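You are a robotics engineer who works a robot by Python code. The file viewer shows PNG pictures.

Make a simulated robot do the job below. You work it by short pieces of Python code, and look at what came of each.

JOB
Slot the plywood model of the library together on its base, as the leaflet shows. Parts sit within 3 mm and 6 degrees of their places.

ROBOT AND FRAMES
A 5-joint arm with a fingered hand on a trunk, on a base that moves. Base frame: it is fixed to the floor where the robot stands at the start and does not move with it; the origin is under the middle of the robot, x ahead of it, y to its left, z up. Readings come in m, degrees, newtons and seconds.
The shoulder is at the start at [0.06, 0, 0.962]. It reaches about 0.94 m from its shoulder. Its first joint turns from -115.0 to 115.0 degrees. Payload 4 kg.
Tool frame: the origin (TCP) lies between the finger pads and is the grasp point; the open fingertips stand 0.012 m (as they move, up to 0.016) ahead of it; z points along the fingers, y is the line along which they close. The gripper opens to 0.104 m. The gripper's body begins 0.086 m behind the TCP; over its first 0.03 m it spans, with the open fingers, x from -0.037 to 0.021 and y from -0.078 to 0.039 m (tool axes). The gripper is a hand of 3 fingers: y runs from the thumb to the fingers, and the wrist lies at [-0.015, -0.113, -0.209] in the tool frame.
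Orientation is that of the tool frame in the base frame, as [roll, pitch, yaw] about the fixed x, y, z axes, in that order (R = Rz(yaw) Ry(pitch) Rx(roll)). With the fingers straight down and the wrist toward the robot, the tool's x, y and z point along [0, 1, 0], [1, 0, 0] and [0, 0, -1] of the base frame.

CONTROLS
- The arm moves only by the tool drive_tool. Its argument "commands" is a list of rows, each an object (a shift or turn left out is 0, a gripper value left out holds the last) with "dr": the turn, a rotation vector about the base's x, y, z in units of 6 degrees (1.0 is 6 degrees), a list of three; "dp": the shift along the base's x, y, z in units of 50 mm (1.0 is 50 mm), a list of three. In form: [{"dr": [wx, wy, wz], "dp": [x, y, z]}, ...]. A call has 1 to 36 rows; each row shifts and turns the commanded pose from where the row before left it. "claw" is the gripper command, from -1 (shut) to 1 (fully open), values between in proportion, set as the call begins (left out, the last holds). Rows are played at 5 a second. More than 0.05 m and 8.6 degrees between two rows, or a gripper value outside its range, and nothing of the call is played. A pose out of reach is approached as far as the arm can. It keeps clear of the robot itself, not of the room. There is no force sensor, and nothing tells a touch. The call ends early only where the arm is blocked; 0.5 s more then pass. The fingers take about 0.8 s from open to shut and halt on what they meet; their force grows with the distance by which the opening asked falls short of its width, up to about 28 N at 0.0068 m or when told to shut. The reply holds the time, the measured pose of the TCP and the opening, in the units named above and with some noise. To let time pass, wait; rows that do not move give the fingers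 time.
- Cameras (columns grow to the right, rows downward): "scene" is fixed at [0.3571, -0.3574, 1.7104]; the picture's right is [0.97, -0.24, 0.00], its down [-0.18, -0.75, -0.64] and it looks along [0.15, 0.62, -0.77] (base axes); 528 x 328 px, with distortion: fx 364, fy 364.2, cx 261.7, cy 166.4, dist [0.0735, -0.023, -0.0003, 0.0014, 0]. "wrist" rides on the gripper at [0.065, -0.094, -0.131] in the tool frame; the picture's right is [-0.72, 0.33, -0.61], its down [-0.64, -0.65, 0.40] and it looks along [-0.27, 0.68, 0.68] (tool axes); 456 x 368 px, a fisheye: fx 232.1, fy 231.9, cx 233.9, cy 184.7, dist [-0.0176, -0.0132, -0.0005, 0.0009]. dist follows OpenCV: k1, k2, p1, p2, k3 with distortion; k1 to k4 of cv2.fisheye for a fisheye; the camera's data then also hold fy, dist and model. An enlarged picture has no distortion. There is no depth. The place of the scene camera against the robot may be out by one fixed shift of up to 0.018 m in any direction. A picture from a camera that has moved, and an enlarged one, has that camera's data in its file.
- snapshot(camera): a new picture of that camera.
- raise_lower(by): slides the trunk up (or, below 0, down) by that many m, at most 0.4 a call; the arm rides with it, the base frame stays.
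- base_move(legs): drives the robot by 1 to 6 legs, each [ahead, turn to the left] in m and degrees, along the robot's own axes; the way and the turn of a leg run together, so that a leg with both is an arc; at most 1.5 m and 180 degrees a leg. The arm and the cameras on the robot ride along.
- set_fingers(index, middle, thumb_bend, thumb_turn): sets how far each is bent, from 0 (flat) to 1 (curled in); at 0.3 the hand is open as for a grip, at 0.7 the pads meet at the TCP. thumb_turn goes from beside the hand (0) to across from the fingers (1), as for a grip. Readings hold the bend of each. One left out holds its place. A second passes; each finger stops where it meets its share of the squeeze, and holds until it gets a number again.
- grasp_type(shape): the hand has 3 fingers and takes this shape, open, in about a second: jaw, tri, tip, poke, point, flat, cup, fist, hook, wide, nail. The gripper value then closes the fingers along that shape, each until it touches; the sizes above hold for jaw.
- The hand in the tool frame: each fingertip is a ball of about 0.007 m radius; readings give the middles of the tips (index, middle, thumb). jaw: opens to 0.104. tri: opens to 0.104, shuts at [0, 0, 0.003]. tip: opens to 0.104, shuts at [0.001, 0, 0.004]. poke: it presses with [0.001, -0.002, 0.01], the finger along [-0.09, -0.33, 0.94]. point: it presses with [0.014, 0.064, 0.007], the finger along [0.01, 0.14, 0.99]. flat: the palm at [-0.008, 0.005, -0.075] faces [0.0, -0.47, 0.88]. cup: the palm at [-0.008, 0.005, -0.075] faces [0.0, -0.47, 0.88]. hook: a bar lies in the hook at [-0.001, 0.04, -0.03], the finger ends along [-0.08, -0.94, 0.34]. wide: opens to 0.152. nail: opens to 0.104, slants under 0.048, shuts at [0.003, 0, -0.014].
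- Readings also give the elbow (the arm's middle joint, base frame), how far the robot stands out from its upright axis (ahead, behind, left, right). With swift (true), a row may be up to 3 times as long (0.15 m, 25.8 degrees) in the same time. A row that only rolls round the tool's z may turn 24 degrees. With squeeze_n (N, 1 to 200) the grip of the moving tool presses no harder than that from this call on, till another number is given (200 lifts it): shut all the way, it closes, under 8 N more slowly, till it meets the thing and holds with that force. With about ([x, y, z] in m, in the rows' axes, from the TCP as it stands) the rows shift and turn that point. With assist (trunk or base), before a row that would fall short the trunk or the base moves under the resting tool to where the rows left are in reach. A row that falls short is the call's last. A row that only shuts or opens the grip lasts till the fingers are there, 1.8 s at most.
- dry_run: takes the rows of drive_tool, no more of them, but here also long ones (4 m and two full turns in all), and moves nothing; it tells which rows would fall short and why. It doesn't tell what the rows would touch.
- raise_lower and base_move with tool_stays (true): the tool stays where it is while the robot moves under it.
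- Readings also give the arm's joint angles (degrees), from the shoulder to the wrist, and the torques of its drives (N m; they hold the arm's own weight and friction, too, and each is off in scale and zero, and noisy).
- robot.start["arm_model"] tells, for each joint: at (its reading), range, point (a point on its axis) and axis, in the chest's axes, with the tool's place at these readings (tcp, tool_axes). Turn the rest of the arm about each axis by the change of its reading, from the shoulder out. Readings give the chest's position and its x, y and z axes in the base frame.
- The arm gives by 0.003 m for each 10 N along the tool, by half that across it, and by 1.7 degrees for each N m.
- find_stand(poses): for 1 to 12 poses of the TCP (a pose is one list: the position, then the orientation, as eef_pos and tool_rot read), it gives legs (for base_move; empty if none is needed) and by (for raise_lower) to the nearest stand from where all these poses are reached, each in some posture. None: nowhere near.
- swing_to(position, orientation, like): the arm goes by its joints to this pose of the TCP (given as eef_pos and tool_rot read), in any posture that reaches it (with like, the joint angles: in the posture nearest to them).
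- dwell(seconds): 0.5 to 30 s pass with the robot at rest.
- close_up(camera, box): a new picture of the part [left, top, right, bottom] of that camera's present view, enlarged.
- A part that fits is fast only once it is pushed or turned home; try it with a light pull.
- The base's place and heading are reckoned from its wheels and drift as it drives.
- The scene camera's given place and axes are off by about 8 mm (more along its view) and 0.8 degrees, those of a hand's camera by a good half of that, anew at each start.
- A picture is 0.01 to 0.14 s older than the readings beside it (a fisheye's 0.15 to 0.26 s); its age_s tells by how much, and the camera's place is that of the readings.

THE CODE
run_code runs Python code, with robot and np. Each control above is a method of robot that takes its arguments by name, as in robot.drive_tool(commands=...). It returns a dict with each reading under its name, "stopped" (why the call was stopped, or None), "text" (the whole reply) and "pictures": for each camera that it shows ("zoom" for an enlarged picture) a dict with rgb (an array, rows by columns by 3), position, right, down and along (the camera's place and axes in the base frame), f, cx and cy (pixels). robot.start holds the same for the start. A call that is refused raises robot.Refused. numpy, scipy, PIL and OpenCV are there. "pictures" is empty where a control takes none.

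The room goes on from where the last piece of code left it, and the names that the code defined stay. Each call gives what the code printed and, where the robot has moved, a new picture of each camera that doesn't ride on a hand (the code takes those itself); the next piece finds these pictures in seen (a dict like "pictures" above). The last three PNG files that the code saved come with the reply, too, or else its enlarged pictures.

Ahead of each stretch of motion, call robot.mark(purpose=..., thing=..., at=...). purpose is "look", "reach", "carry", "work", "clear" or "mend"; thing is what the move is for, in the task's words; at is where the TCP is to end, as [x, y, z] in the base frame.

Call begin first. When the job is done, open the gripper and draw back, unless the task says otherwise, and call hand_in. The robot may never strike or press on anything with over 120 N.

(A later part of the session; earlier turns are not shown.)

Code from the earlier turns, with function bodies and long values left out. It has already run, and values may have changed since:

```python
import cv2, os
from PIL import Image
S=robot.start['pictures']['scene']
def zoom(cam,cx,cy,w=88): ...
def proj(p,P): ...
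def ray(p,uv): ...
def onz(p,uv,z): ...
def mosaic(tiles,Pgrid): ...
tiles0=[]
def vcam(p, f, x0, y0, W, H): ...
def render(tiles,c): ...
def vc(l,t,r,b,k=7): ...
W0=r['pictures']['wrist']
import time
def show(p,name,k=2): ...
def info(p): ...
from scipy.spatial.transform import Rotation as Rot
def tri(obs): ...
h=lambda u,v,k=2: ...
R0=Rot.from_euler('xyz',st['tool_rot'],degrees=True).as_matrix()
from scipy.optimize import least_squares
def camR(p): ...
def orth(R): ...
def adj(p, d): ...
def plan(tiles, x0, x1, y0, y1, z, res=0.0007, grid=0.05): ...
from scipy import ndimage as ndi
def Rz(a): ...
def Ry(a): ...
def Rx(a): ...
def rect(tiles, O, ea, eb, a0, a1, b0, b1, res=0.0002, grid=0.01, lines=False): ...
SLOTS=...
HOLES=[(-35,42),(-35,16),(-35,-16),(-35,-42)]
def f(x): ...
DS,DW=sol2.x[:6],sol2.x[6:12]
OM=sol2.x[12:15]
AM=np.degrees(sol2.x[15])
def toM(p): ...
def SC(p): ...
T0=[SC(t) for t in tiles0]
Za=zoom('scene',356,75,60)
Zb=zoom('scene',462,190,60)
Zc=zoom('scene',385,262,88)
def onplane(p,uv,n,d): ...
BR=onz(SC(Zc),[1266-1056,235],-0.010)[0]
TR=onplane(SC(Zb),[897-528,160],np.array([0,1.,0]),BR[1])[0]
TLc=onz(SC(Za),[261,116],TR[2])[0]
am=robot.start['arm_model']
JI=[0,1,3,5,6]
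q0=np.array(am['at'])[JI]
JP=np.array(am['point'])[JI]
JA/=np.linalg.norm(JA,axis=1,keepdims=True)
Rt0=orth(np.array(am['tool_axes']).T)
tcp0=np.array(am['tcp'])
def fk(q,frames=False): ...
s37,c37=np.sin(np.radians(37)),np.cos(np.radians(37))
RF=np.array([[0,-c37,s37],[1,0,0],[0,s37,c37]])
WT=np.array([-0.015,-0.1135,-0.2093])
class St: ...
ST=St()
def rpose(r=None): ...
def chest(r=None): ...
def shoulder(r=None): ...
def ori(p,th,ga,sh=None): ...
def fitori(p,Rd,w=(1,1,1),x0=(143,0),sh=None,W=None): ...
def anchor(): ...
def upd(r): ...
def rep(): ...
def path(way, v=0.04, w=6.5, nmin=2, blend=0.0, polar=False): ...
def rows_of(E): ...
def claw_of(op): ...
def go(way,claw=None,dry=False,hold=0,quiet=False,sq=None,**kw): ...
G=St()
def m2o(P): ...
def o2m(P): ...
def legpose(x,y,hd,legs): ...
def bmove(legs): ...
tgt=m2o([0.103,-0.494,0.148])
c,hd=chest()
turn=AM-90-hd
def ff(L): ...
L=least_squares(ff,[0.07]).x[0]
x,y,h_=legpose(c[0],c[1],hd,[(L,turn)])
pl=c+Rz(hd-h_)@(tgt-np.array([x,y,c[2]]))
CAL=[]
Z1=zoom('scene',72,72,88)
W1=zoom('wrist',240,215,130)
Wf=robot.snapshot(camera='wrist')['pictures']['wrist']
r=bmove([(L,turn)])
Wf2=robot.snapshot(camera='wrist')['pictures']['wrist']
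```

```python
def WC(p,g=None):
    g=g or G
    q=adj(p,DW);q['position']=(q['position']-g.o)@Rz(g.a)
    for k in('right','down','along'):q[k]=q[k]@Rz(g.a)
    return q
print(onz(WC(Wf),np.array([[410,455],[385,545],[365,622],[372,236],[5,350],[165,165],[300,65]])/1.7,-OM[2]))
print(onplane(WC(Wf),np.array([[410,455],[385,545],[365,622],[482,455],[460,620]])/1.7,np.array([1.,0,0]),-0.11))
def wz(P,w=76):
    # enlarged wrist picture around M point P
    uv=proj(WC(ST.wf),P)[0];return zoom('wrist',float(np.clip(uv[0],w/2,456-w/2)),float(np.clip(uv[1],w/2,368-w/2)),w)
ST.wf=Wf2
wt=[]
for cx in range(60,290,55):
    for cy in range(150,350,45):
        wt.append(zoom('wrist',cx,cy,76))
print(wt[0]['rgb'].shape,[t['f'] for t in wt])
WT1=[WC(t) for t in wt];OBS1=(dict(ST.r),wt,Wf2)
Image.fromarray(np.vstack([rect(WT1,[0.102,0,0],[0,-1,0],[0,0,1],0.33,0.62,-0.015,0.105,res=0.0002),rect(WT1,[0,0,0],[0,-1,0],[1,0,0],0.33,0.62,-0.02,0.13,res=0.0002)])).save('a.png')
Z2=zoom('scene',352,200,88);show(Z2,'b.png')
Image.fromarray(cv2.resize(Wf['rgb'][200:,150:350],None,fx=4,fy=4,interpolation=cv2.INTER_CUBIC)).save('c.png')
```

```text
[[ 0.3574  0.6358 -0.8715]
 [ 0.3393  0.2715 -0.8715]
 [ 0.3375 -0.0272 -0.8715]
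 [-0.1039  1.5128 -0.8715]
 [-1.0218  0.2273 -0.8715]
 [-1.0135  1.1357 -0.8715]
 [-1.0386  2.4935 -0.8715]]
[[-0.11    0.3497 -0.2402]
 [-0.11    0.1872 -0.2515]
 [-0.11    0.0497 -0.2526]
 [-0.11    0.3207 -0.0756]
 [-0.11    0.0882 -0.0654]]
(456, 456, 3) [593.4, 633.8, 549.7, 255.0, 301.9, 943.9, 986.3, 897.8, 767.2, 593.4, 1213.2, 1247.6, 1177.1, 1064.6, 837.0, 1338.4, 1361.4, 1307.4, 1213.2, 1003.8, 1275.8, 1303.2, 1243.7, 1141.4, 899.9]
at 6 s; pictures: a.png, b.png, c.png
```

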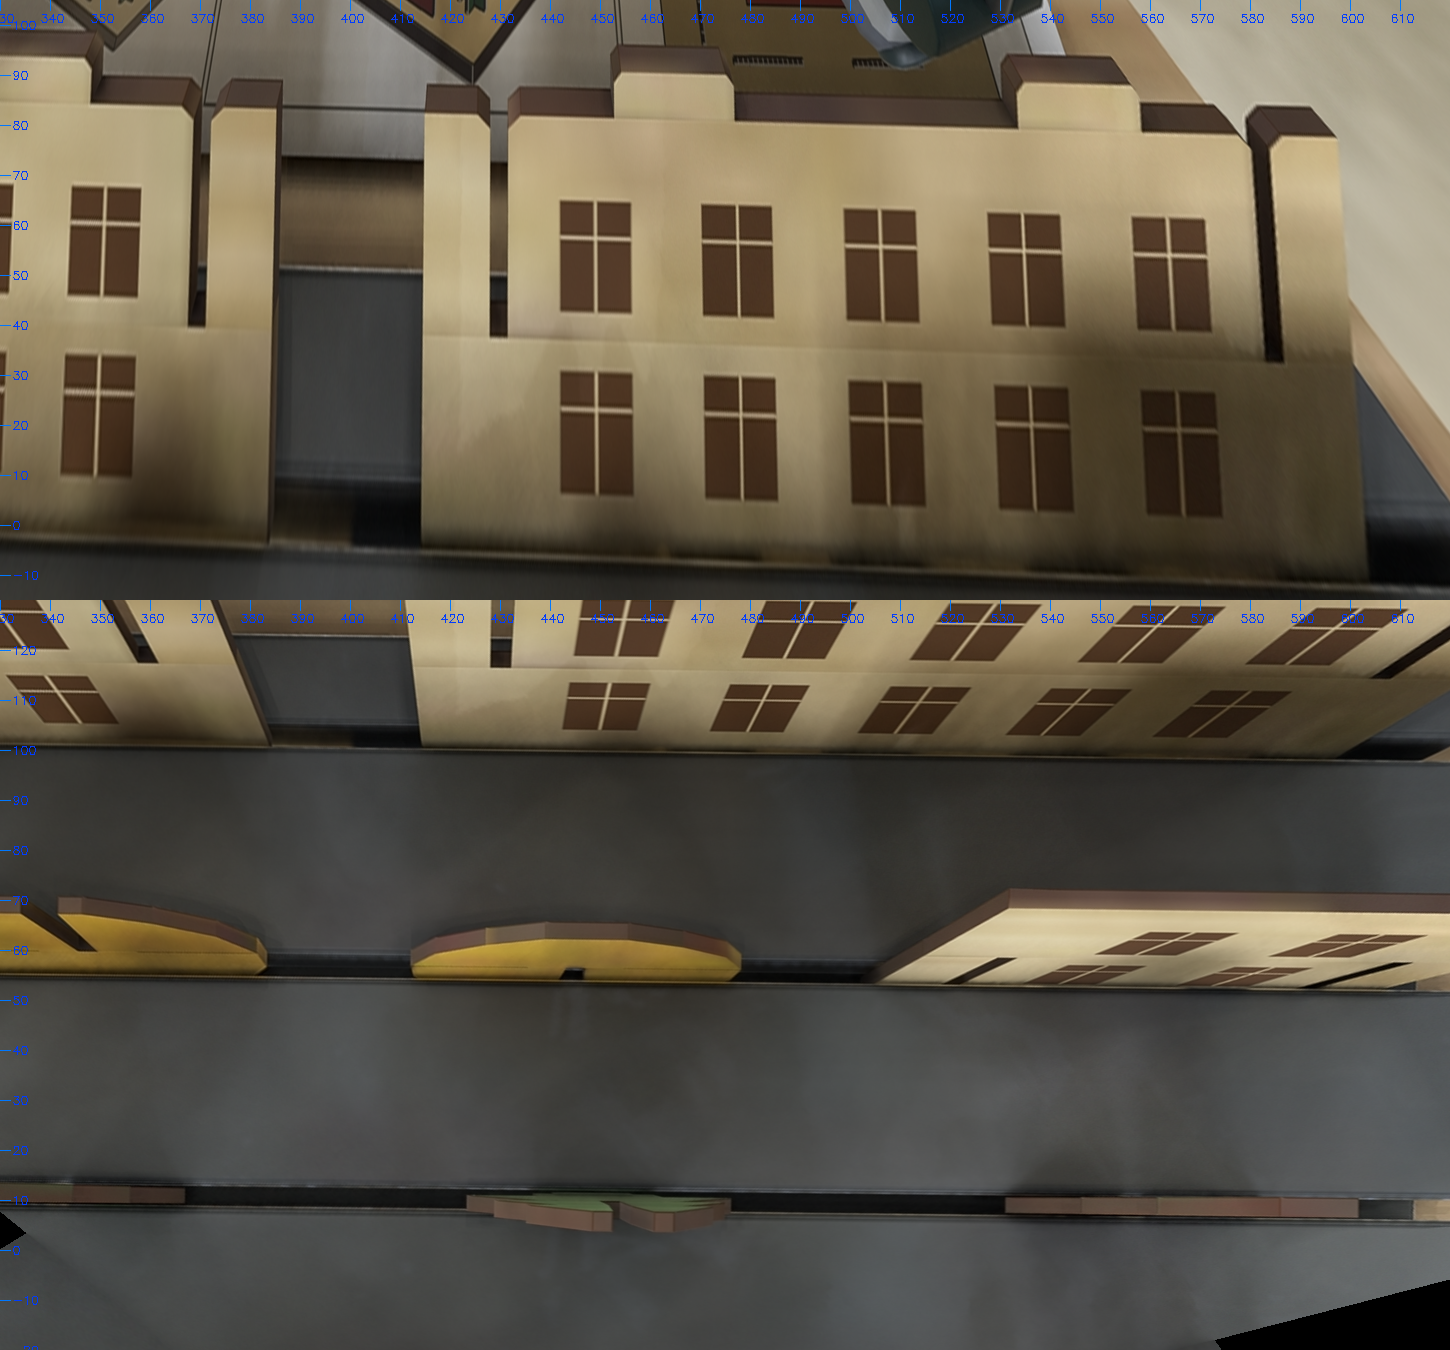

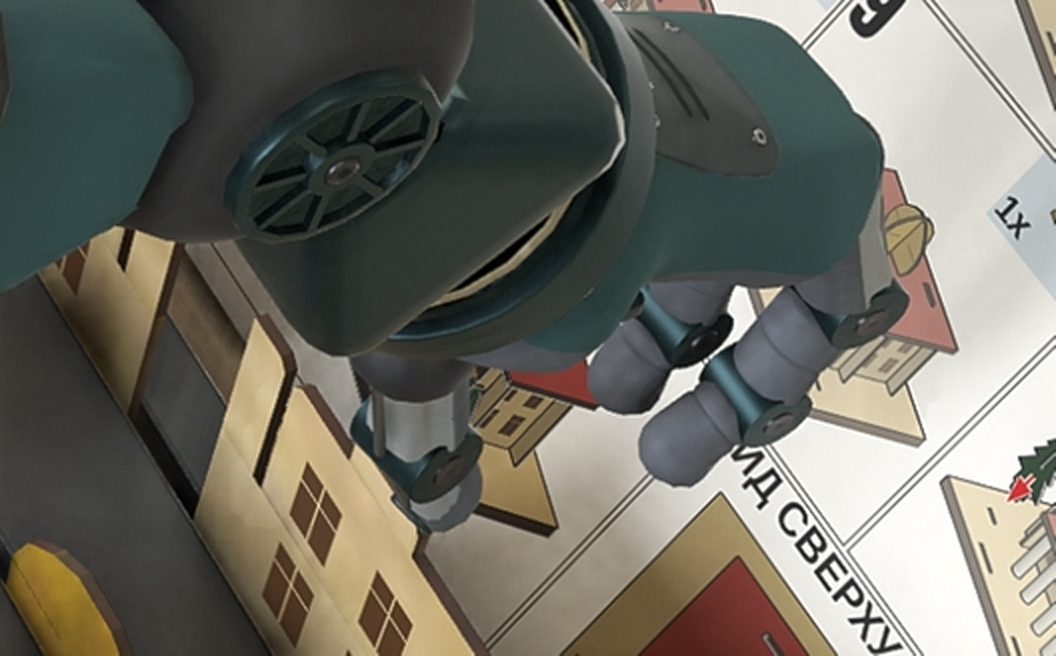

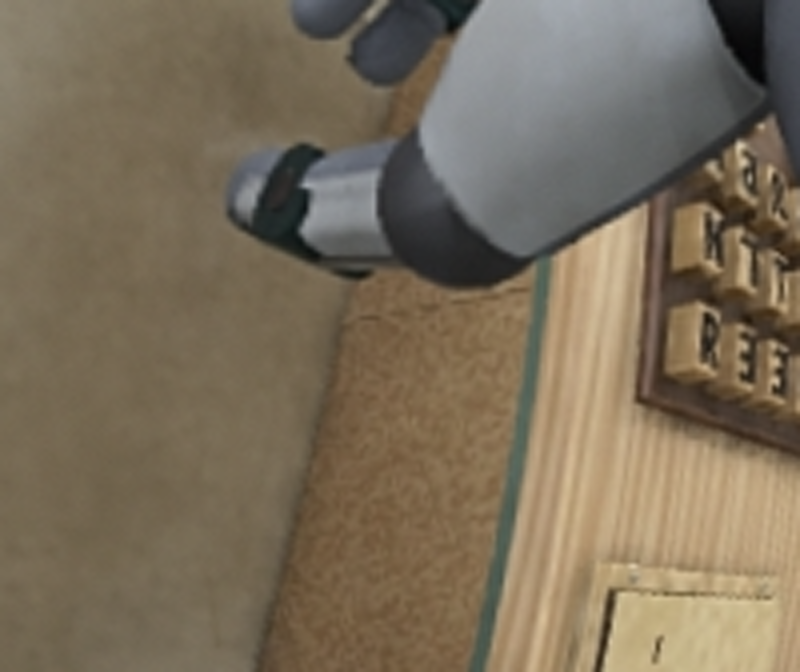

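```python
FEAT={'wood':np.array([.5,.5,-.5]),'red':np.array([1.,-1,0]),'green':np.array([-1.,1,0]),'yellow':np.array([.5,.5,-1]),'white':np.array([0,0,1.]),'gray':np.array([1.,1,1])*0.6}
def box(a0,a1,b0,b1): return [(a0,b0),(a1,b0),(a1,b1),(a0,b1)]
def circ(a,b,r,n=24): return [(a+r*np.cos(t),b+r*np.sin(t)) for t in np.arange(n)*2*np.pi/n]
def sym(half): return list(half)+[(-a,b) for a,b in half[::-1] if abs(a)>1e-9]
def area(P): P=np.array(P);return 0.5*np.sum(P[:,0]*np.roll(P[:,1],-1)-P[:,1]*np.roll(P[:,0],-1))
class Shape:
    # fn(params)->(outline,holes,prints) in mm, plate coordinates (a,b), thickness along n
    def __init__(s,fn,par,mat,t=3.0,step=1.5):
        s.fn,s.par,s.mat,s.t,s.step=fn,dict(par),mat,t,step;s.build()
    def polys(s,par=None):
        o,hs,ps=s.fn(par or s.par);return [np.array(p,float) for p in [o]+hs+ps],len(hs)
    def build(s):
        Ps,nh=s.polys();I0=[];I1=[];F=[];N=[];K=[];off=0
        for k,P in enumerate(Ps):
            sg=np.sign(area(P))*(1 if k==0 else -1)
            for i in range(len(P)):
                j=(i+1)%len(P);d=P[j]-P[i];L=np.hypot(*d)
                if L<0.9: continue
                mg=min(0.7,L/2) if len(P)!=24 else L/2
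                n=max(1,int((L-2*mg)/s.step)+1)
                for f_ in (np.linspace(mg,L-mg,n)/L if n>1 else [0.5]):
                    I0.append(off+i);I1.append(off+j);F.append(f_);N.append(sg*np.array([d[1],-d[0]])/L);K.append(0 if k==0 else 1 if k<=nh else 2)
            off+=len(P)
        s.I0,s.I1,s.F,s.N,s.K=map(np.array,(I0,I1,F,N,K));s.ab=s.pts()
        s.lo=Ps[0].min(0)-3;sz=((Ps[0].max(0)+3-s.lo)*4).astype(int)
        m=np.zeros((sz[1],sz[0]),np.uint8);cv2.fillPoly(m,[np.round((Ps[0]-s.lo)*4).astype(np.int32)],1)
        for P in Ps[1:1+nh]:cv2.fillPoly(m,[np.round((P-s.lo)*4).astype(np.int32)],0)
        s.mask=cv2.dilate(m,np.ones((7,7),np.uint8))
    def pts(s,par=None):
        V=np.vstack(s.polys(par)[0]);return V[s.I0]+(V[s.I1]-V[s.I0])*s.F[:,None]
    def blocks(s,pose,C,X):
        R,t=pose;c=(C-t)@R*1000;x=(X-t)@R*1000;out=np.zeros(len(X),bool)
        for n in np.linspace(-s.t/2,s.t/2,4):
            lam=(n-c[2])/(x[:,2]-c[2]+1e-12);ab=c[:2]+(x[:,:2]-c[:2])*lam[:,None]
            ij=np.round((ab-s.lo)*4).astype(int);ok=(lam>0)&(lam<0.998)&(ij>=0).all(1)&(ij[:,0]<s.mask.shape[1])&(ij[:,1]<s.mask.shape[0])
            out[ok]|=s.mask[ij[ok,1],ij[ok,0]]>0
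        return out
RV=np.array([[0,0,1.],[1,0,0],[0,1,0]])  # plate (a,b,n) -> (v,z,u)
def vpose(u,v,z,yaw=0): return (Rz(yaw)@RV,np.array([u,v,z])/1000.)
def hpose(u,v,z,yaw=0): return (Rz(yaw),np.array([u,v,z])/1000.)
def dpose(pose,d):  # d: mm, deg in M axes about the part's origin
    return (Rot.from_rotvec(np.radians(d[3:6])).as_matrix()@pose[0],pose[1]+np.asarray(d[:3])/1000)
def pdesc(pose,ref): return np.r_[(pose[1]-ref[1])*1000,np.degrees(Rot.from_matrix(pose[0]@ref[0].T).as_rotvec())].round(2)
def measure(cams,sh,pose,rng_mm,occ=(),sel=None,thr=6):
    # cams: list of pinhole tiles in M (one viewpoint). returns rows: index, side, tile, u, v, nu, nv, px per mm, strength
    R,t=pose;C=cams[0]['position'];side=np.sign(((C-t)@R)[2])
    L=np.c_[sh.ab,np.full(len(sh.ab),side*sh.t/2)]/1000;X=L@R.T+t
    Nn=np.c_[sh.N,np.zeros(len(L))]@R.T;Tn=np.c_[-sh.N[:,1],sh.N[:,0],np.zeros(len(L))]@R.T
    vis=np.ones(len(X),bool) if sel is None else sel(sh.ab,sh.K,X).copy()
    for s2,p2 in occ: vis&=~s2.blocks(p2,C,X)
    best=np.full(len(X),-1);bs=np.zeros(len(X))
    for k,c in enumerate(cams):
        uv=proj(c,X);H,W=c['rgb'].shape[:2]
        m=np.minimum(np.minimum(uv[:,0],W-1-uv[:,0]),np.minimum(uv[:,1],H-1-uv[:,1]))
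        sc=np.where((m>6)&((X-C)@c['along']>0.02),c['f']*np.minimum(m,40)/40,0)
        best[sc>bs]=k;bs=np.maximum(bs,sc)
    out=[]
    for k,c in enumerate(cams):
        ii=np.nonzero(vis&(best==k))[0]
        if not len(ii):continue
        F=(c['rgb'].astype(np.float32)@FEAT[sh.mat].astype(np.float32))
        uv=proj(c,X[ii]);tv=proj(c,X[ii]+Tn[ii]*1e-3)-uv;nv=proj(c,X[ii]+Nn[ii]*1e-3)-uv
        tl=np.linalg.norm(tv,axis=1);tv/=tl[:,None];n=np.c_[tv[:,1],-tv[:,0]];n*=np.sign((n*nv).sum(1))[:,None]
        ppm=c['f']/((X[ii]-C)@c['along'])/1000;rg=max(1.6,rng_mm*np.median(ppm))
        ts=np.arange(-rg-3,rg+3.01,0.25);pr=0
        for o in(-0.5,0,0.5):
            P=uv[:,None,:]+n[:,None,:]*ts[None,:,None]+(tv*tl[:,None]*o)[:,None,:]
            pr=pr+ndi.map_coordinates(F,[P[...,1],P[...,0]],order=1,mode='nearest')/3
        g=-ndi.gaussian_filter1d(pr,3.2,axis=1,order=1)*4
        pk=(g[:,1:-1]>=g[:,:-2])&(g[:,1:-1]>g[:,2:])&(np.abs(ts[1:-1])<=rg)
        sc=np.where(pk,g[:,1:-1]*np.exp(-0.5*(ts[1:-1]/rg)**2*2),0);j=sc.argmax(1)+1;a=np.arange(len(ii))
        g0,g1,g2=g[a,j-1],g[a,j],g[a,j+1];d=ts[j]+0.25*0.5*(g0-g2)/np.minimum(g0-2*g1+g2,-1e-9)
        ok=(sc.max(1)>0)&(g1>thr)
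        out.append(np.c_[ii,np.full(len(ii),side),np.full(len(ii),k),uv+n*d[:,None],n,ppm,g1][ok])
    return np.vstack(out) if out else np.zeros((0,9))
def packm(cams,m):
    k=m[:,2].astype(int);f=np.array([c['f'] for c in cams])[k];cc=np.array([[c['cx'],c['cy']] for c in cams])[k]
    return dict(i=m[:,0].astype(int),side=m[:,1],xy=(m[:,3:5]-cc)/f[:,None],n=m[:,5:7],f=f,g=m[:,8],ppm=m[:,7])
def resid(cam,sh,pose,m,ab=None):
    ab=sh.ab if ab is None else ab
    X=(np.c_[ab[m['i']],m['side']*sh.t/2]/1000)@pose[0].T+pose[1]
    c=(X-cam['position'])@camR(cam)
    return ((c[:,:2]/c[:,2:]*cam.get('fs',1)-m['xy'])*m['n']).sum(1)*m['f']
def solve(x0,sig,terms,rngs=(4,2,1,0.6),extra=None,verbose=True):
    # terms: dicts with tiles, cam(x,tile), sh, pose(x), [par(x), occ, sel, w]
    x=np.array(x0,float);sig=np.array(sig,float);x0=x.copy()
    for rg in rngs:
        ms=[]
        for T in terms:
            if 'par' in T: T['sh'].par=T['par'](x);T['sh'].build()
            cams=[T['cam'](x,t) for t in T['tiles']]
            occ=T.get('occ',());occ=occ(x) if callable(occ) else occ
            ms.append(packm(cams,measure(cams,T['sh'],T['pose'](x),rg,occ,T.get('sel'),T.get('thr',6))))
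        def F(x):
            r=[]
            for T,m in zip(terms,ms):
                if not len(m['i']):continue
                e=resid(T['cam'](x,T['tiles'][0]),T['sh'],T['pose'](x),m,T['sh'].pts(T['par'](x)) if 'par' in T else None)
                c=np.maximum(0.6,0.25*rg*m['ppm'])
                r.append(np.sign(e)*np.sqrt(c*c*np.log1p((e/c)**2))*T.get('w',1)*np.minimum(1,m['g']/14))
            r.append((x-x0)/sig)
            if extra: r.append(np.atleast_1d(extra(x)))
            return np.concatenate(r)
        s=least_squares(F,x,diff_step=None,max_nfev=30);x=s.x
    st=[]
    for T,m in zip(terms,ms):
        e=resid(T['cam'](x,T['tiles'][0]),T['sh'],T['pose'](x),m,T['sh'].pts(T['par'](x)) if 'par' in T else None) if len(m['i']) else np.zeros(1)
        T['m']=m;st.append('%s:%d/%.2f'%(T.get('name',''),len(m['i']),np.median(np.abs(e))))
        if 'par' in T: T['sh'].par=T['par'](x);T['sh'].build()
    if verbose:print(' '.join(st))
    return x,np.sqrt(np.diag(np.linalg.inv(s.jac.T@s.jac)))
def draw(im,cam,sh,pose,k=1,col=(0,255,255),both=False):
    R,t=pose;side=np.sign(((cam['position']-t)@R)[2])
    for sd in ([side,-side] if both else [side]):
        for P in sh.polys()[0]:
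            X=np.c_[P,np.full(len(P),sd*sh.t/2)]/1000@R.T+t
            if ((X-cam['position'])@cam['along']).min()<0.01:continue
            uv=(proj(cam,X)+0.5)*k-0.5
            cv2.polylines(im,[np.round(uv*16).astype(np.int32)],True,col,1,cv2.LINE_AA,4)
    return im
def look_at(tiles,P,span,W=800,H=None,up=(0,0,1)):
    H=H or W;C=tiles[0]['position'];a=np.asarray(P)-C;d=np.linalg.norm(a);a=a/d
    r=np.cross(a,up);r/=np.linalg.norm(r)
    c=dict(position=C,right=r,down=np.cross(a,r),along=a,f=W*d/span,cx=W/2,cy=H/2,W=W,H=H);c['rgb']=render(tiles,c);return c
def f_wall(p):
    W,H,sa,sw,sz,tw,th,c=p['W']/2,p['H'],p['sa'],p['sw']/2,p['sz'],p['tw']/2,p['th'],p['c'];bt=p['bt'];c2=p['c2']
    half=[(40-tw,0),(40-tw,-bt+c2),(40-tw+c2,-bt),(40+tw-c2,-bt),(40+tw,-bt+c2),(40+tw,0),(W,0),(W,H),(sa+sw+c,H),(sa+sw,H-p['cz']),(sa+sw,sz),(sa-sw,sz),(sa-sw,H-p['cz']),(sa-sw-c,H),(40+tw,H),(40+tw,H+th-c2),(40+tw-c2,H+th),(40-tw+c2,H+th),(40-tw,H+th-c2),(40-tw,H)]
    xs=[-2*p['wp'],-p['wp'],0,p['wp'],2*p['wp']] if not p['door'] else [-p['w2'],-p['w1'],p['w1'],p['w2']]
    pr=[box(x-p['ww']/2,x+p['ww']/2,p[a],p[b]) for x in xs for a,b in(('l0','l1'),('u0','u1'))]
    if p['door']:pr.append(box(-p['dw'],p['dw'],0.01,p['dh']))
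    return sym(half),[],pr
WP=dict(W=180,H=85,sa=75,sw=3.4,sz=41,tw=24,th=9,c=2,cz=2,bt=6,c2=2,wp=28,ww=14.2,l0=11,l1=35,u0=46,u1=68,door=0,w1=30,w2=56,dw=13,dh=41)
shB=Shape(f_wall,WP,'wood');shF=Shape(f_wall,dict(WP,door=1),'wood')
def f_base(p):
    return box(-90,100,-130,130),[box(u-1.7,u+1.7,v-l/2,v+l/2) for u,v,l in SLOTS]+[circ(u,v,6.15) for u,v in HOLES],[]
SLOTS[4]=(-43,98,16.4);SLOTS[5]=(-43,-98,16.4)
shBase=Shape(f_base,{},'wood',t=0.0);pBase=hpose(0,0,0)
def f_rack(p):
    return box(p['u0'],p['u1'],p['v0'],p['v1']),[box(p['g']+p['gp']*k-p['gw']/2,p['g']+p['gp']*k+p['gw']/2,p['v0']+1,p['v1']-1) for k in range(4)],[]
shRack=Shape(f_rack,dict(u0=-53,u1=122.5,v0=-607,v1=-166.5,g=-33.3,gp=45.4,gw=4.5),'gray',t=0.0,step=5);pRack=hpose(0,0,0)
def gmod(d,g=None):
    # shift (mm, mm, deg about M point g.piv) of everything the robot reckons
    g=g or G;n=St();piv=ST.piv;Rr=Rz(d[2])
    n.a=g.a-d[2];n.o=g.o+Rz(g.a)@piv-Rz(n.a)@(piv+np.array([d[0],d[1],0])/1000);return n
ST.piv=o2m(rpose()[0])
pB=vpose(103.5,-494,-3);pF=vpose(103.5,-283,-3)
above=lambda ab,K,X:X[:,2]>0.003
g1=gmod([1.0,12.5,0.65])
c=look_at([WC(t,g1) for t in wt],[0.1,-0.45,0.04],0.26,1200,700);im=c['rgb'].copy()
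draw(im,c,shB,pB);draw(im,c,shF,pF);Image.fromarray(im).save('a.png')
```

```text
at 6 s; pictures: a.png
```

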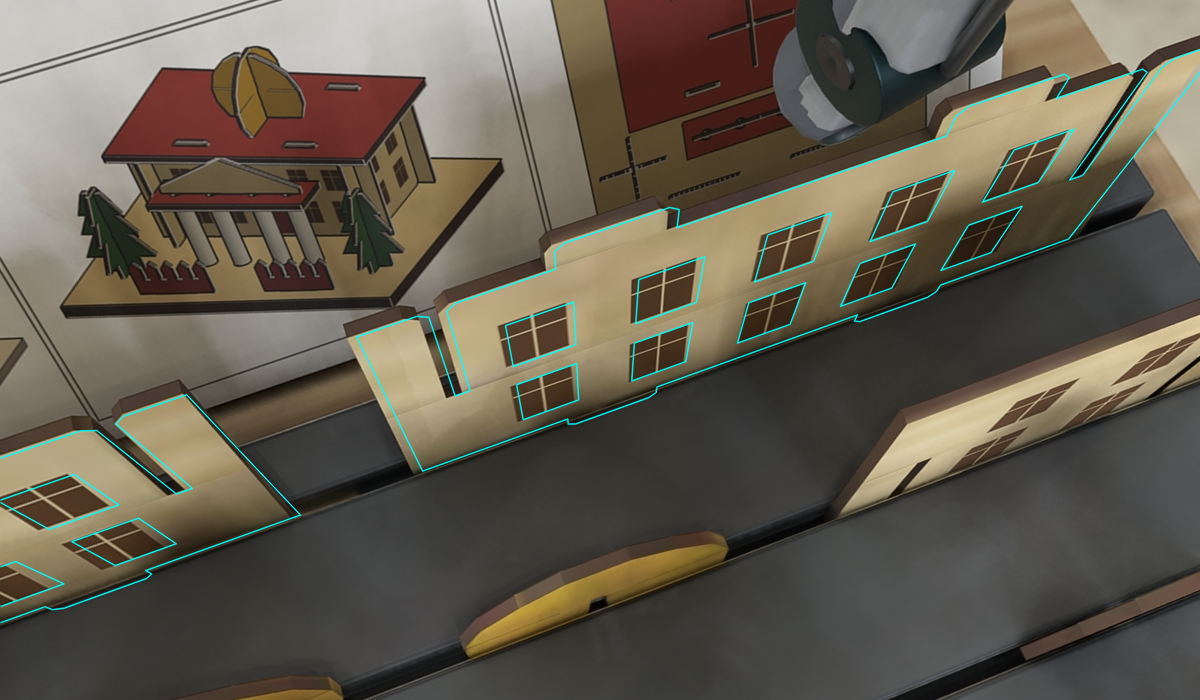

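```python
CS={k:SC(S)[k] for k in('position','right','down','along')}
def SC(t,d=None):
    q=dict(t);q.update(CS)
    return q if d is None else adj(q,np.r_[np.array(d[:3])/1000,np.radians(d[3:6])])
def WC(p,g=None,d=None):
    g=g or G
    q=adj(p,DW if d is None else DW+np.r_[np.array(d[:3])/1000,np.radians(d[3:6])]);q['position']=(q['position']-g.o)@Rz(g.a)
    for k in('right','down','along'):q[k]=q[k]@Rz(g.a)
    return q
pn=['W','H','sw','sz','tw','th','wp','ww','l0','l1','u0','u1','w1','w2','dw','dh','c','c2','cz']
rn=['u0','u1','v0','v1','g','gp','gw']
par=lambda x,door:dict(WP,door=door,**dict(zip(pn,x[27:27+len(pn)])))
rpar=lambda x:dict(zip(rn,x[27+len(pn):]))
x0=np.r_[1,12.5,0.65,np.zeros(24),[WP[k] for k in pn],[shRack.par[k] for k in rn]]
sig=np.r_[10,10,1,[3,3,3,1,3,1]*2,[5,5,5,.2,.2,.2],[1.5,1.5,1.5,.2,.2,.2],[2,0.5]+[2]*(len(pn)-2),[2]*len(rn)]
sc=lambda x,t:SC(t,x[15:21]);wc=lambda x,t:WC(t,gmod(x[:3]),x[21:27])
fB=lambda x:dpose(pB,x[3:9]);fF=lambda x:dpose(pF,x[9:15])
terms=[dict(name='sB',tiles=tiles0,cam=sc,sh=shB,pose=fB,par=lambda x:par(x,0),sel=above),
dict(name='sF',tiles=tiles0,cam=sc,sh=shF,pose=fF,par=lambda x:par(x,1),sel=above),
dict(name='wB',tiles=wt,cam=wc,sh=shB,pose=fB,par=lambda x:par(x,0),sel=above),
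dict(name='wF',tiles=wt,cam=wc,sh=shF,pose=fF,par=lambda x:par(x,1),sel=above),
dict(name='sBase',tiles=tiles0,cam=sc,sh=shBase,pose=lambda x:pBase,sel=lambda ab,K,X:K==1,w=2),
dict(name='sR',tiles=tiles0,cam=sc,sh=shRack,pose=lambda x:pRack,par=rpar,w=0.3,thr=4),
dict(name='wR',tiles=wt,cam=wc,sh=shRack,pose=lambda x:pRack,par=rpar,w=0.3,thr=4)]
t_=time.time();x,sd=solve(x0,sig,terms,rngs=(3,2,1.2,0.8,0.5));print(time.time()-t_)
for a,b,n in((0,3,'G'),(3,9,'B'),(9,15,'F'),(15,21,'ds'),(21,27,'dw')):print(n,x[a:b].round(2),sd[a:b].round(2))
print({k:round(v,2) for k,v in par(x,1).items()},{k:round(v,2) for k,v in rpar(x).items()})
c=look_at([wc(x,t) for t in wt],[0.1,-0.45,0.04],0.26,1200,700);im=c['rgb'].copy()
draw(im,c,shB,fB(x));draw(im,c,shF,fF(x));draw(im,c,shRack,pRack);Image.fromarray(im).save('a.png')
c=look_at([sc(x,t) for t in tiles0],[0.08,-0.40,0.03],0.30,1000,1200);im=c['rgb'].copy()
draw(im,c,shB,fB(x));draw(im,c,shF,fF(x));draw(im,c,shRack,pRack);Image.fromarray(im).save('b.png')
```

```text
sB:737/0.08 sF:693/0.11 wB:735/0.17 wF:506/0.08 sBase:380/0.12 sR:560/0.60 wR:371/0.30
16.164517641067505
G [ 0.74 11.15  0.69] [1.54 1.56 0.2 ]
B [-2.99 -0.42 -1.1  -0.02  2.55  0.06] [0.18 0.28 0.55 0.05 0.08 0.03]
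F [-3.09 -1.48 -1.12 -0.05  2.51  0.02] [0.15 0.31 0.52 0.07 0.08 0.03]
ds [-0.04  1.69  0.97  0.09  0.   -0.02] [0.92 0.95 0.48 0.05 0.05 0.03]
dw [-1.1   0.76  1.24 -0.01  0.17 -0.11] [1.19 1.36 1.11 0.13 0.1  0.14]
{'W': np.float64(180.03), 'H': np.float64(83.74), 'sa': 75, 'sw': np.float64(3.56), 'sz': np.float64(43.74), 'tw': np.float64(24.04), 'th': np.float64(8.49), 'c': np.float64(2.56), 'cz': np.float64(2.57), 'bt': 6, 'c2': np.float64(1.81), 'wp': np.float64(28.0), 'ww': np.float64(14.07), 'l0': np.float64(17.02), 'l1': np.float64(38.25), 'u0': np.float64(48.73), 'u1': np.float64(68.51), 'door': 1, 'w1': np.float64(29.97), 'w2': np.float64(55.96), 'dw': np.float64(13.05), 'dh': np.float64(44.74)} {'u0': np.float64(-53.08), 'u1': np.float64(122.56), 'v0': np.float64(-607.65), 'v1': np.float64(-167.29), 'g': np.float64(-35.01), 'gp': np.float64(45.72), 'gw': np.float64(3.91)}
at 6 s; pictures: a.png, b.png
```

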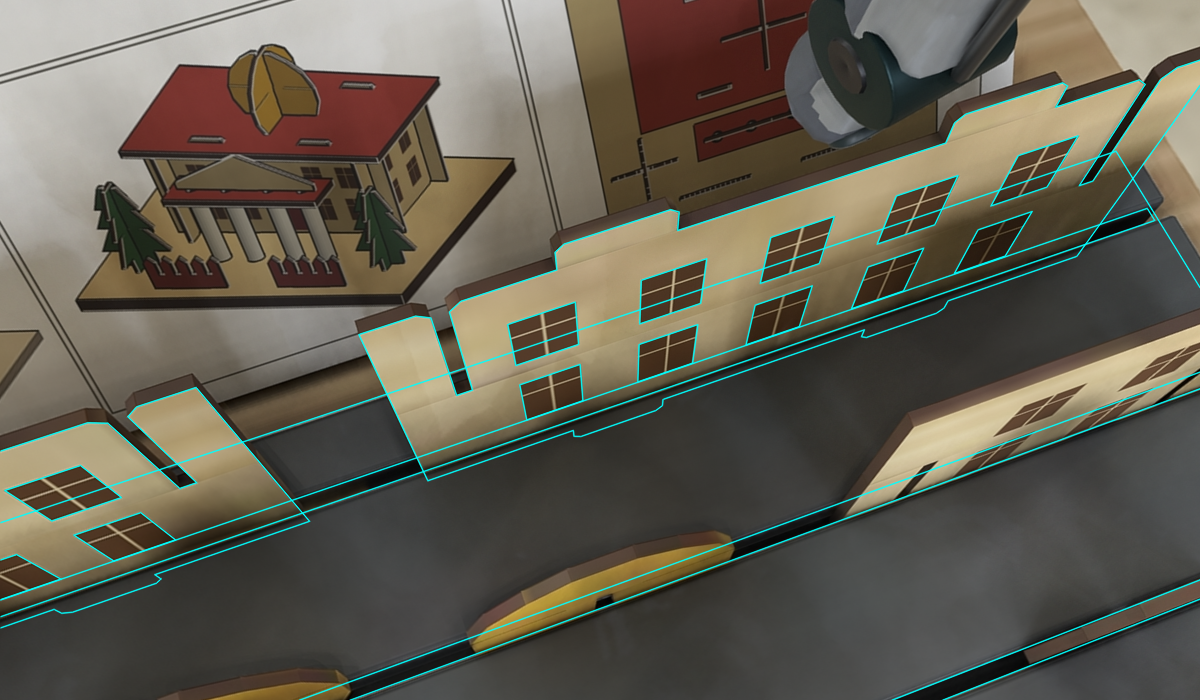

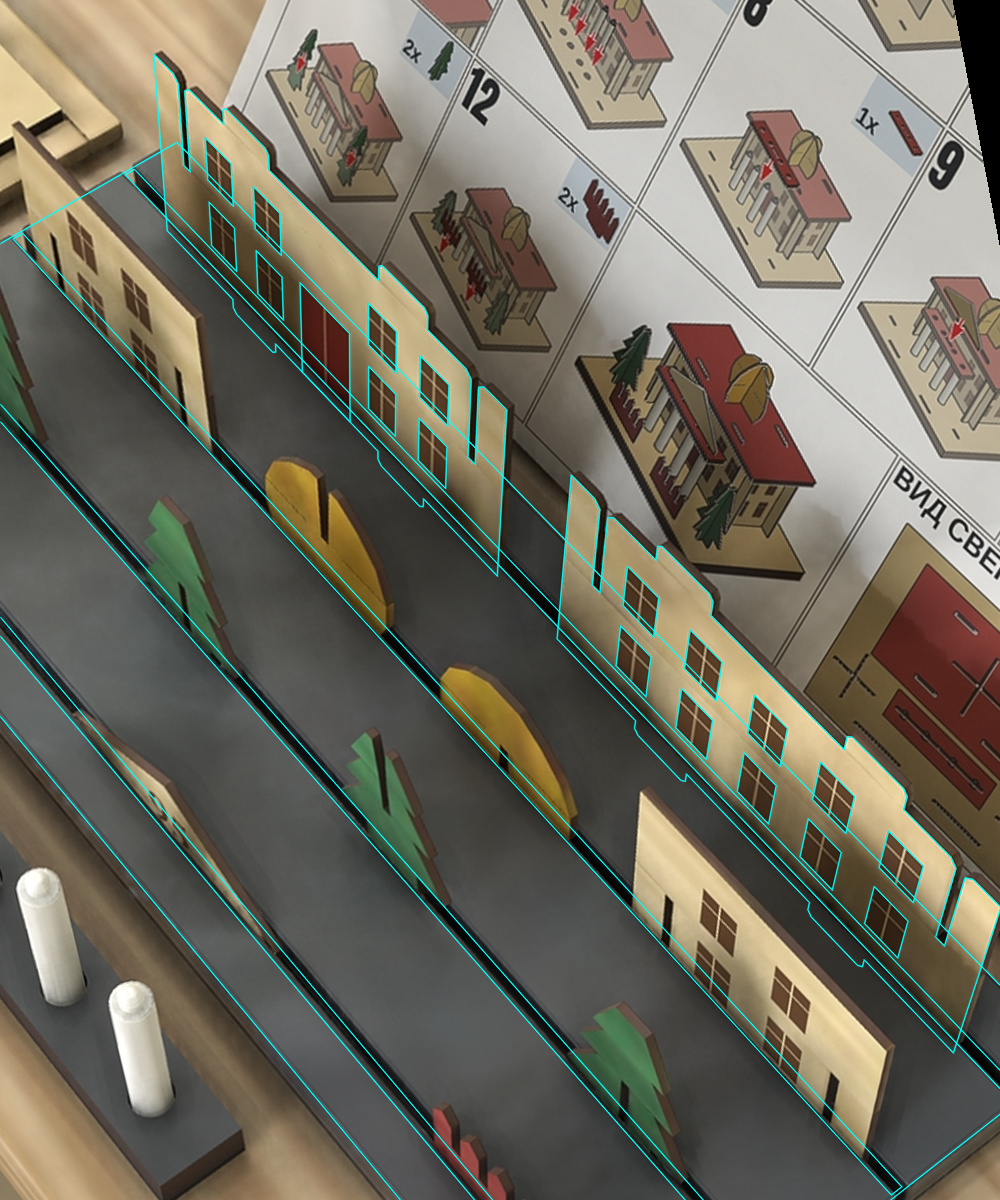

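```python
pB=fB(x);pF=fF(x);sh_=3.74
pB=(pB[0],pB[1]+pB[0][:,1]*sh_/1000);pF=(pF[0],pF[1]+pF[0][:,1]*sh_/1000)
WP={k:float(v) for k,v in par(x,0).items()}
for k in('H','sz','l0','l1','u0','u1','dh'):WP[k]-=sh_
WP['bt']=8.5
xs=x.copy()
x0=np.r_[xs[:3],np.zeros(24),[WP[k] for k in pn],[-54.5,120.5,-606,-171,-34.5,45,4.5],4]
rn=['u0','u1','v0','v1','g','gp','gw'];rpar=lambda x:dict(zip(rn,x[27+len(pn):-1]))
sig=np.r_[10,10,1,[3,3,3,1,3,1]*2,[5,5,5,.2,.2,.2],[1.5,1.5,1.5,.2,.2,.2],[2,0.01]+[2]*(len(pn)-2),[2]*len(rn),3]
above=lambda ab,K,X:X[:,2]>0.007
for T in terms[:4]:T['sel']=above
for T in terms[5:]:T['pose']=lambda x:hpose(0,0,x[-1]);T['occ']=[(shB,pB),(shF,pF)]
x,sd=solve(x0,sig,terms,rngs=(2,1.2,0.8,0.5))
for a,b,n in((0,3,'G'),(3,9,'B'),(9,15,'F'),(15,21,'ds'),(21,27,'dw')):print(n,x[a:b].round(2),sd[a:b].round(2))
print({k:round(float(v),2) for k,v in par(x,1).items()},{k:round(float(v),2) for k,v in rpar(x).items()},x[-1])
c=look_at([wc(x,t) for t in wt],[0.05,-0.45,0.0],0.36,1400,900);im=c['rgb'].copy()
draw(im,c,shB,fB(x),both=True);draw(im,c,shRack,hpose(0,0,x[-1]));Image.fromarray(im).save('a.png')
R_,t_=fB(x)
Image.fromarray(rect([wc(x,t) for t in wt],t_+R_[:,1]*0.08,-R_[:,0],R_[:,2],-0.095,0.0,-0.012,0.012,res=0.00007,grid=0.002)).save('b.png')
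# hand-eye check by fingertips
for (r_,Z_,W_) in CAL:
    p_,Rr=rpose(r_);tp=p_+np.array(r_['fingertips'])@Rr.T
    print((proj(adj(W_,DW+np.r_[x[21:24]/1000,np.radians(x[24:27])]),tp)+.5)*656/456+[650,0])
    print((proj(SC(Z_,x[15:21]),o2m(tp))+.5)*2-[200,0])
p_,Rr=rpose();tp=p_+np.array(ST.r['fingertips'])@Rr.T;g=gmod(x[:3])
print((proj(SC(Z2,x[15:21]),(tp-g.o)@Rz(g.a))+.5)*2)
```

```text
sB:732/0.08 sF:682/0.12 wB:729/0.16 wF:503/0.08 sBase:380/0.13 sR:527/0.30 wR:410/0.37
G [ 0.48 11.04  0.66] [1.54 1.56 0.2 ]
B [-0.36 -0.34  0.57 -0.06  0.06 -0.03] [0.25 0.36 0.59 0.07 0.08 0.03]
F [-0.25 -0.36  0.37 -0.07  0.06 -0.03] [0.19 0.38 0.44 0.08 0.09 0.03]
ds [-0.11  1.55  0.85  0.08  0.   -0.01] [0.91 0.99 0.51 0.05 0.05 0.03]
dw [-0.78  0.52  0.86 -0.03  0.2  -0.15] [1.22 1.37 1.15 0.13 0.1  0.14]
{'W': 180.02, 'H': 80.0, 'sa': 75.0, 'sw': 3.56, 'sz': 40.1, 'tw': 24.03, 'th': 8.48, 'c': 2.59, 'cz': 2.56, 'bt': 8.5, 'c2': 1.79, 'wp': 27.99, 'ww': 14.07, 'l0': 13.45, 'l1': 34.61, 'u0': 45.06, 'u1': 64.81, 'door': 1.0, 'w1': 29.98, 'w2': 55.96, 'dw': 13.06, 'dh': 41.11} {'u0': -54.47, 'u1': 120.24, 'v0': -607.86, 'v1': -171.7, 'g': -34.6, 'gp': 45.0, 'gw': 4.12} 5.629291341090975
[[ 935.0072  257.18  ]
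 [1008.7519  313.149 ]
 [ 864.8702  506.0493]]
[[358.1209 449.943 ]
 [428.847  435.5168]
 [367.9259 555.9102]]
[[595.6354 351.7658]
 [650.9912 418.1611]
 [404.9529 455.0727]]
at 6 s; pictures: a.png, b.png
```

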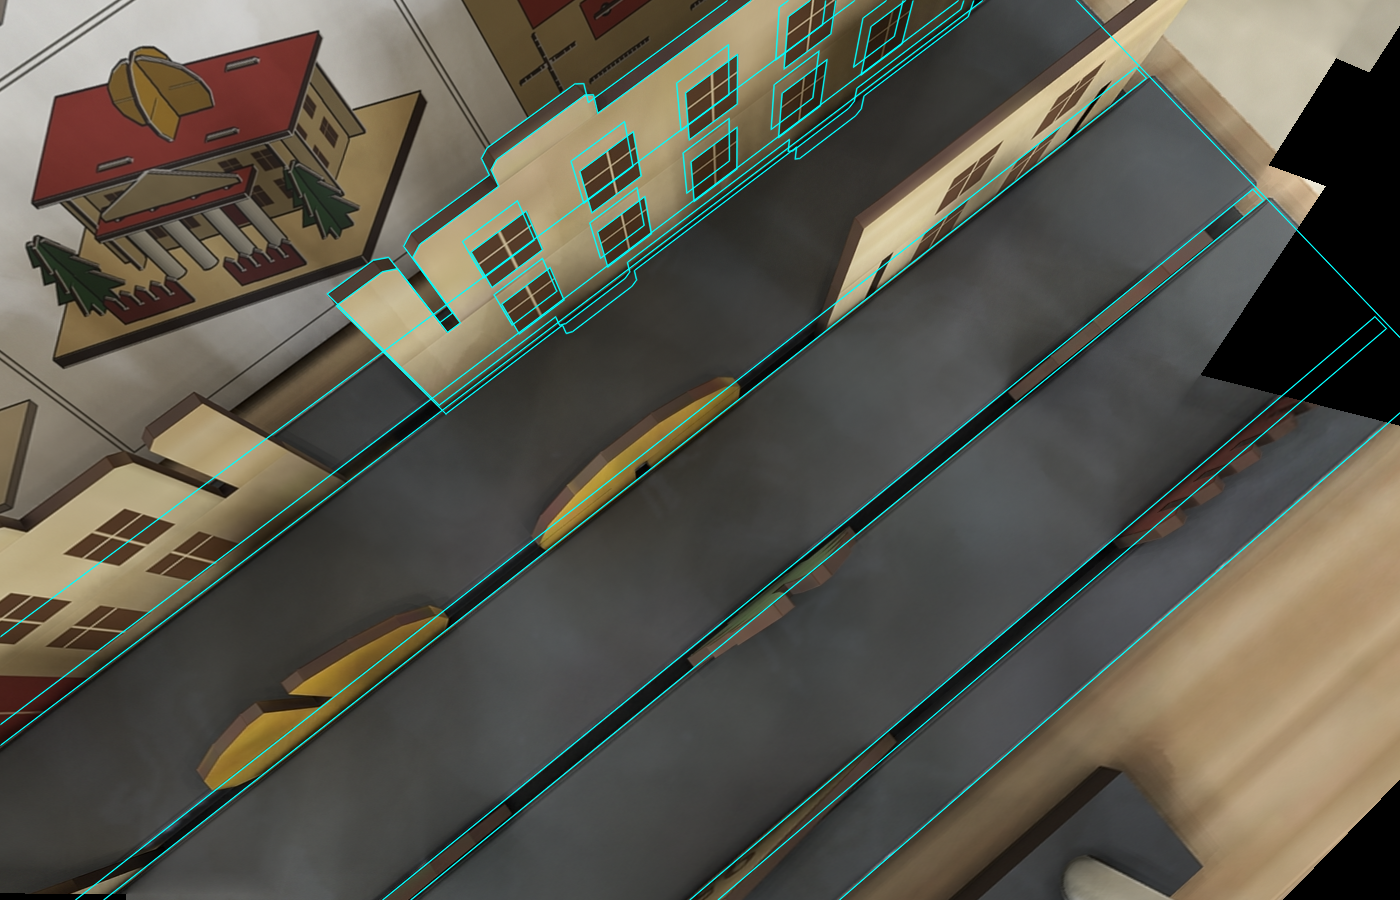

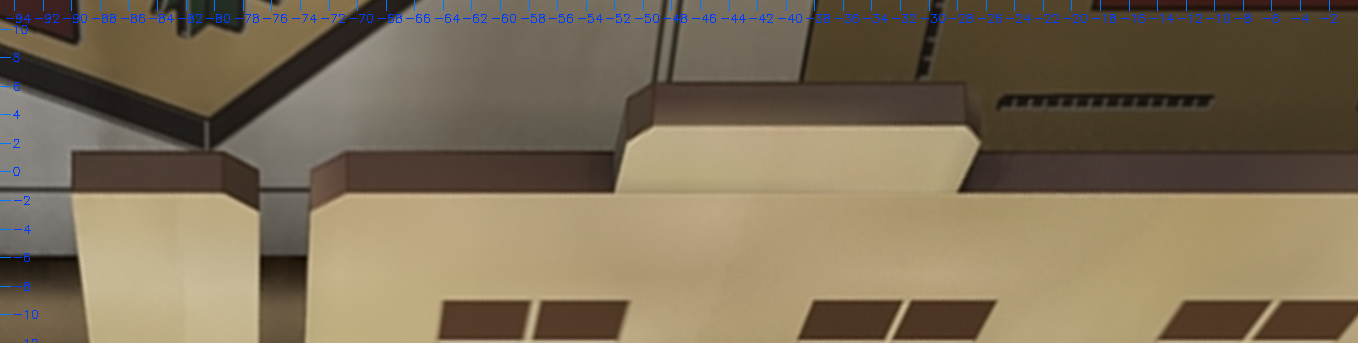

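```python
xcal=x.copy()
print(wt[0]['age_s'],wt[0]['position'],Wf2['position'],ST.r['time'])
upd(robot.dwell(seconds=0.5));rep();print(ST.r['chest axes'],ST.r['robot x, y, heading'])
w2=zoom('wrist',170,240,76);Z3=zoom('scene',352,200,88)
old=wt[2*5+2]
print(w2['position'],old['position'],w2['cx'],old['cx'])
print(cv2.phaseCorrelate(old['rgb'].mean(2),w2['rgb'].mean(2)),cv2.phaseCorrelate(Z2['rgb'].mean(2)[100:270,280:450],Z3['rgb'].mean(2)[100:270,280:450]))
Image.fromarray(np.hstack([old['rgb'],w2['rgb']])).save('a.png')
```

```text
0.232 [0.5598 0.0593 1.1505] [0.5598 0.0593 1.1505] 5.8
t 6.4 p [0.6613 0.0123 1.0187] dp(mm) [-2.16  1.04 -1.38] dR [-0.21  0.07  0.02] open 0.0292 J [-89.9, 18.8, 83.9, 40.3, -0.1] tq [0.08, -17.21, -8.74, -0.6, -0.12] chest [0.051, -0.0412, 0.9617]
[[0.1623, -0.9867, 0.0001], [0.9867, 0.1623, -0.0002], [0.0002, 0.0001, 1.0]] [0.0528, -0.0374, -80.8]
[0.5592 0.0622 1.15  ] [0.5598 0.0593 1.1505] 588.1 588.1
((0.8519540370838001, -0.3344499499701783), 0.11257186268481162) ((0.13484432309560646, -0.12842757118001202), 0.6107695522965773)
at 6 s; pictures: scene, a.png
```

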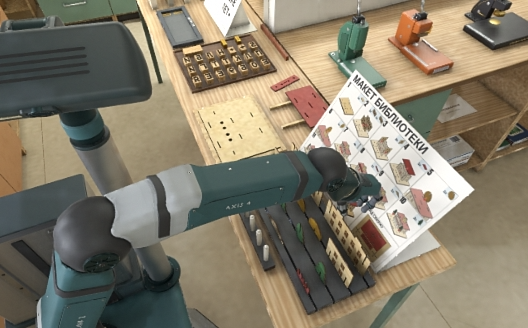

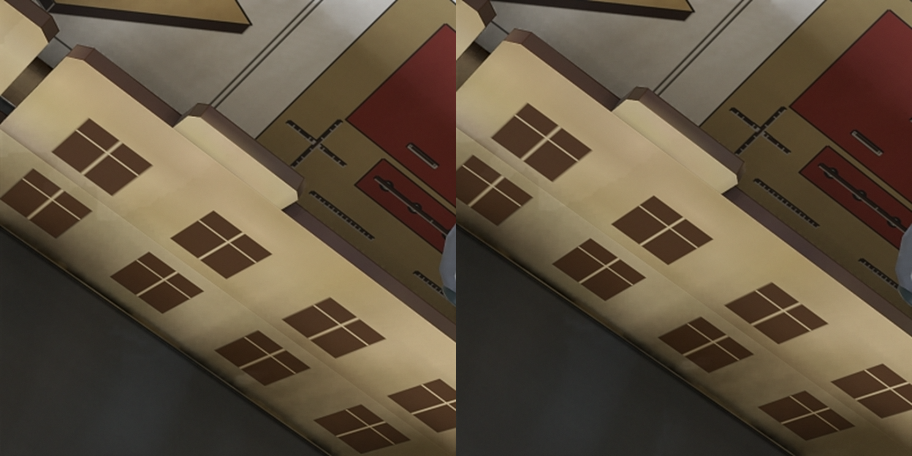

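```python
x=xcal
CS={k:SC(S,x[15:21])[k] for k in('position','right','down','along')}
DW=DW+np.r_[x[21:24]/1000,np.radians(x[24:27])]*0
WP={k:float(v) for k,v in par(x,0).items()};WP.update(W=180,H=80,sw=3.55,sz=40,tw=24,th=8.5,c=2.55,cz=2.55,c2=1.8,wp=28,w1=30,w2=56)
shB=Shape(f_wall,WP,'wood');shF=Shape(f_wall,dict(WP,door=1),'wood')
shRack=Shape(f_rack,{k:float(v) for k,v in rpar(x).items()},'gray',t=0.0,step=4);ZR=float(x[-1]);pRack=hpose(0,0,ZR)
# nominal camera in tool
acc=[]
for r_,w_ in((robot.start,W0),(CAL[0][0],W1),(OBS1[0],Wf2),(ST.r,w2)):
    p_,Rr=rpose(r_);acc.append((Rr.T@(w_['position']-p_),Rr.T@orth(camR(w_))))
print([a[0] for a in acc])
pn_=np.mean([a[0] for a in acc],0);Rn_=orth(np.mean([a[1] for a in acc],0))
HE=St();HE.p=pn_+Rn_@DW[:3];HE.R=Rn_@Rot.from_rotvec(DW[3:]).as_matrix()
def TC(t,tool,d=None):
    q=dict(t);R,p=tool;Rc=R@HE.R;q['position']=p+R@HE.p;q['right'],q['down'],q['along']=Rc.T
    return q if d is None else adj(q,np.r_[np.array(d[:3])/1000,np.radians(d[3:6])])
G.tilt=np.eye(3)
def tool_pred(): return (G.tilt@Rz(-G.a)@ST.R,o2m(ST.p))
def set_tool(tool):
    R,p=tool;e=Rot.from_matrix(R@(Rz(-G.a)@ST.R).T).as_rotvec();G.a-=np.degrees(e[2])
    G.tilt=R@(Rz(-G.a)@ST.R).T;G.o=ST.p-Rz(G.a)@p
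def outline3(sh,pose): return np.c_[sh.ab,np.zeros(len(sh.ab))]/1000@pose[0].T+pose[1]
def cover(uv,w,h_,W,H,maxn=40):
    uv=uv[(uv[:,0]>2)&(uv[:,0]<W-2)&(uv[:,1]>2)&(uv[:,1]<H-2)];cs=[]
    while len(uv) and len(cs)<maxn:
        cand=uv[::max(1,len(uv)//80)];cand=np.vstack([cand+o for o in([0,0],[w*.3,h_*.3],[-w*.3,h_*.3],[w*.3,-h_*.3],[-w*.3,-h_*.3])]+[[(uv.min(0)+uv.max(0))/2]])[::-1]
        cand=np.clip(cand,[w/2,h_/2],[W-w/2,H-h_/2])
        ins=(np.abs(uv[None,:,0]-cand[:,None,0])<w*0.4)&(np.abs(uv[None,:,1]-cand[:,None,1])<h_*0.4)
        k=ins.sum(1).argmax()
        if not ins[k].any():break
        cs.append(cand[k]);uv=uv[~ins[k]]
    return cs
def wtiles(X,w=76,maxn=30):
    c=TC(W0,tool_pred());X=X[((X-c['position'])/np.linalg.norm(X-c['position'],axis=1)[:,None])@c['along']>np.cos(np.radians(52))]
    out=[]
    for u,v in cover(proj(c,X),w,w,456,368,maxn):
        out.append(robot.close_up(camera='wrist',box=[int(round(u-w/2)),int(round(v-w/2)),int(round(u-w/2))+w,int(round(v-w/2))+w])['pictures']['zoom'])
    return out
def stiles(X,w=88): return [zoom('scene',u,v,w) for u,v in cover(proj(SC(S),X),w,w*328/528,528,328)]
PARTS={'back':dict(sh=shB,pose=fB(x),st='rack'),'front':dict(sh=shF,pose=fF(x),st='rack')}
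inrack=lambda ab,K,X:X[:,2]>ZR/1000+0.0015
def occs(skip=()): return [(p['sh'],p['pose']) for n,p in PARTS.items() if n not in skip and p['st']!='held']
tp0=tool_pred();tp0=dpose(tp0,[0.5,3,0,0,0,0.0]);set_tool(tp0)
wt=wtiles(np.vstack([outline3(shB,PARTS['back']['pose']),outline3(shF,PARTS['front']['pose']),outline3(shRack,pRack)]));print(len(wt))
wc=lambda x,t:TC(t,dpose(tp0,x[:6]))
terms=[dict(name=n,tiles=wt,cam=wc,sh=PARTS[n]['sh'],pose=lambda x,n=n:PARTS[n]['pose'],sel=inrack) for n in PARTS]+[dict(name='rack',tiles=wt,cam=wc,sh=shRack,pose=lambda x:pRack,w=0.3,thr=4,occ=occs())]
x,sd=solve(np.zeros(6),[8,8,3,.5,.5,1],terms,rngs=(5,3,2,1,0.5));print(x.round(2),sd.round(2))
tool=dpose(tp0,x);print(tool[1],np.degrees(Rot.from_matrix(tool[0]@np.array([[0,1,0],[1,0,0],[0,0,-1.]])).as_rotvec()))
tp=tool[1]+np.array(ST.r['fingertips'])@tool[0].T
print((proj(SC(Z3),tp)+.5)*2)
im=cv2.resize(Z3['rgb'],None,fx=2,fy=2,interpolation=cv2.INTER_CUBIC)
def balls(im,cam,tp,k=1):
    for P,uv in zip(tp,(proj(cam,tp)+.5)*k-.5):cv2.circle(im,tuple(np.round(uv*16).astype(int)),int(16*k*0.007*cam['f']/((P-cam['position'])@cam['along'])),(0,255,255),1,cv2.LINE_AA,4)
    return im
Image.fromarray(balls(im,SC(Z3),tp,2)).save('a.png')
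W3=zoom('wrist',240,225,90);im=cv2.resize(W3['rgb'],None,fx=2,fy=2,interpolation=cv2.INTER_CUBIC)
Image.fromarray(balls(im,TC(W3,tool),tp,2)).save('b.png')
```

```text
[array([ 0.064 , -0.0957, -0.1307]), array([ 0.0656, -0.0936, -0.1296]), array([ 0.0635, -0.0949, -0.1313]), array([ 0.0653, -0.0929, -0.1314])]
16
back:738/0.17 front:686/0.09 rack:555/0.36
[-0.95  2.55 -1.43 -0.27 -0.03  0.19] [0.05 0.04 0.05 0.02 0.02 0.01]
[ 0.1043 -0.4836  0.1472] [-0.275  -0.0254  0.7261]
[[608.3308 378.8866]
 [663.6045 445.9668]
 [415.9182 482.1322]]
at 6 s; pictures: a.png, b.png
```

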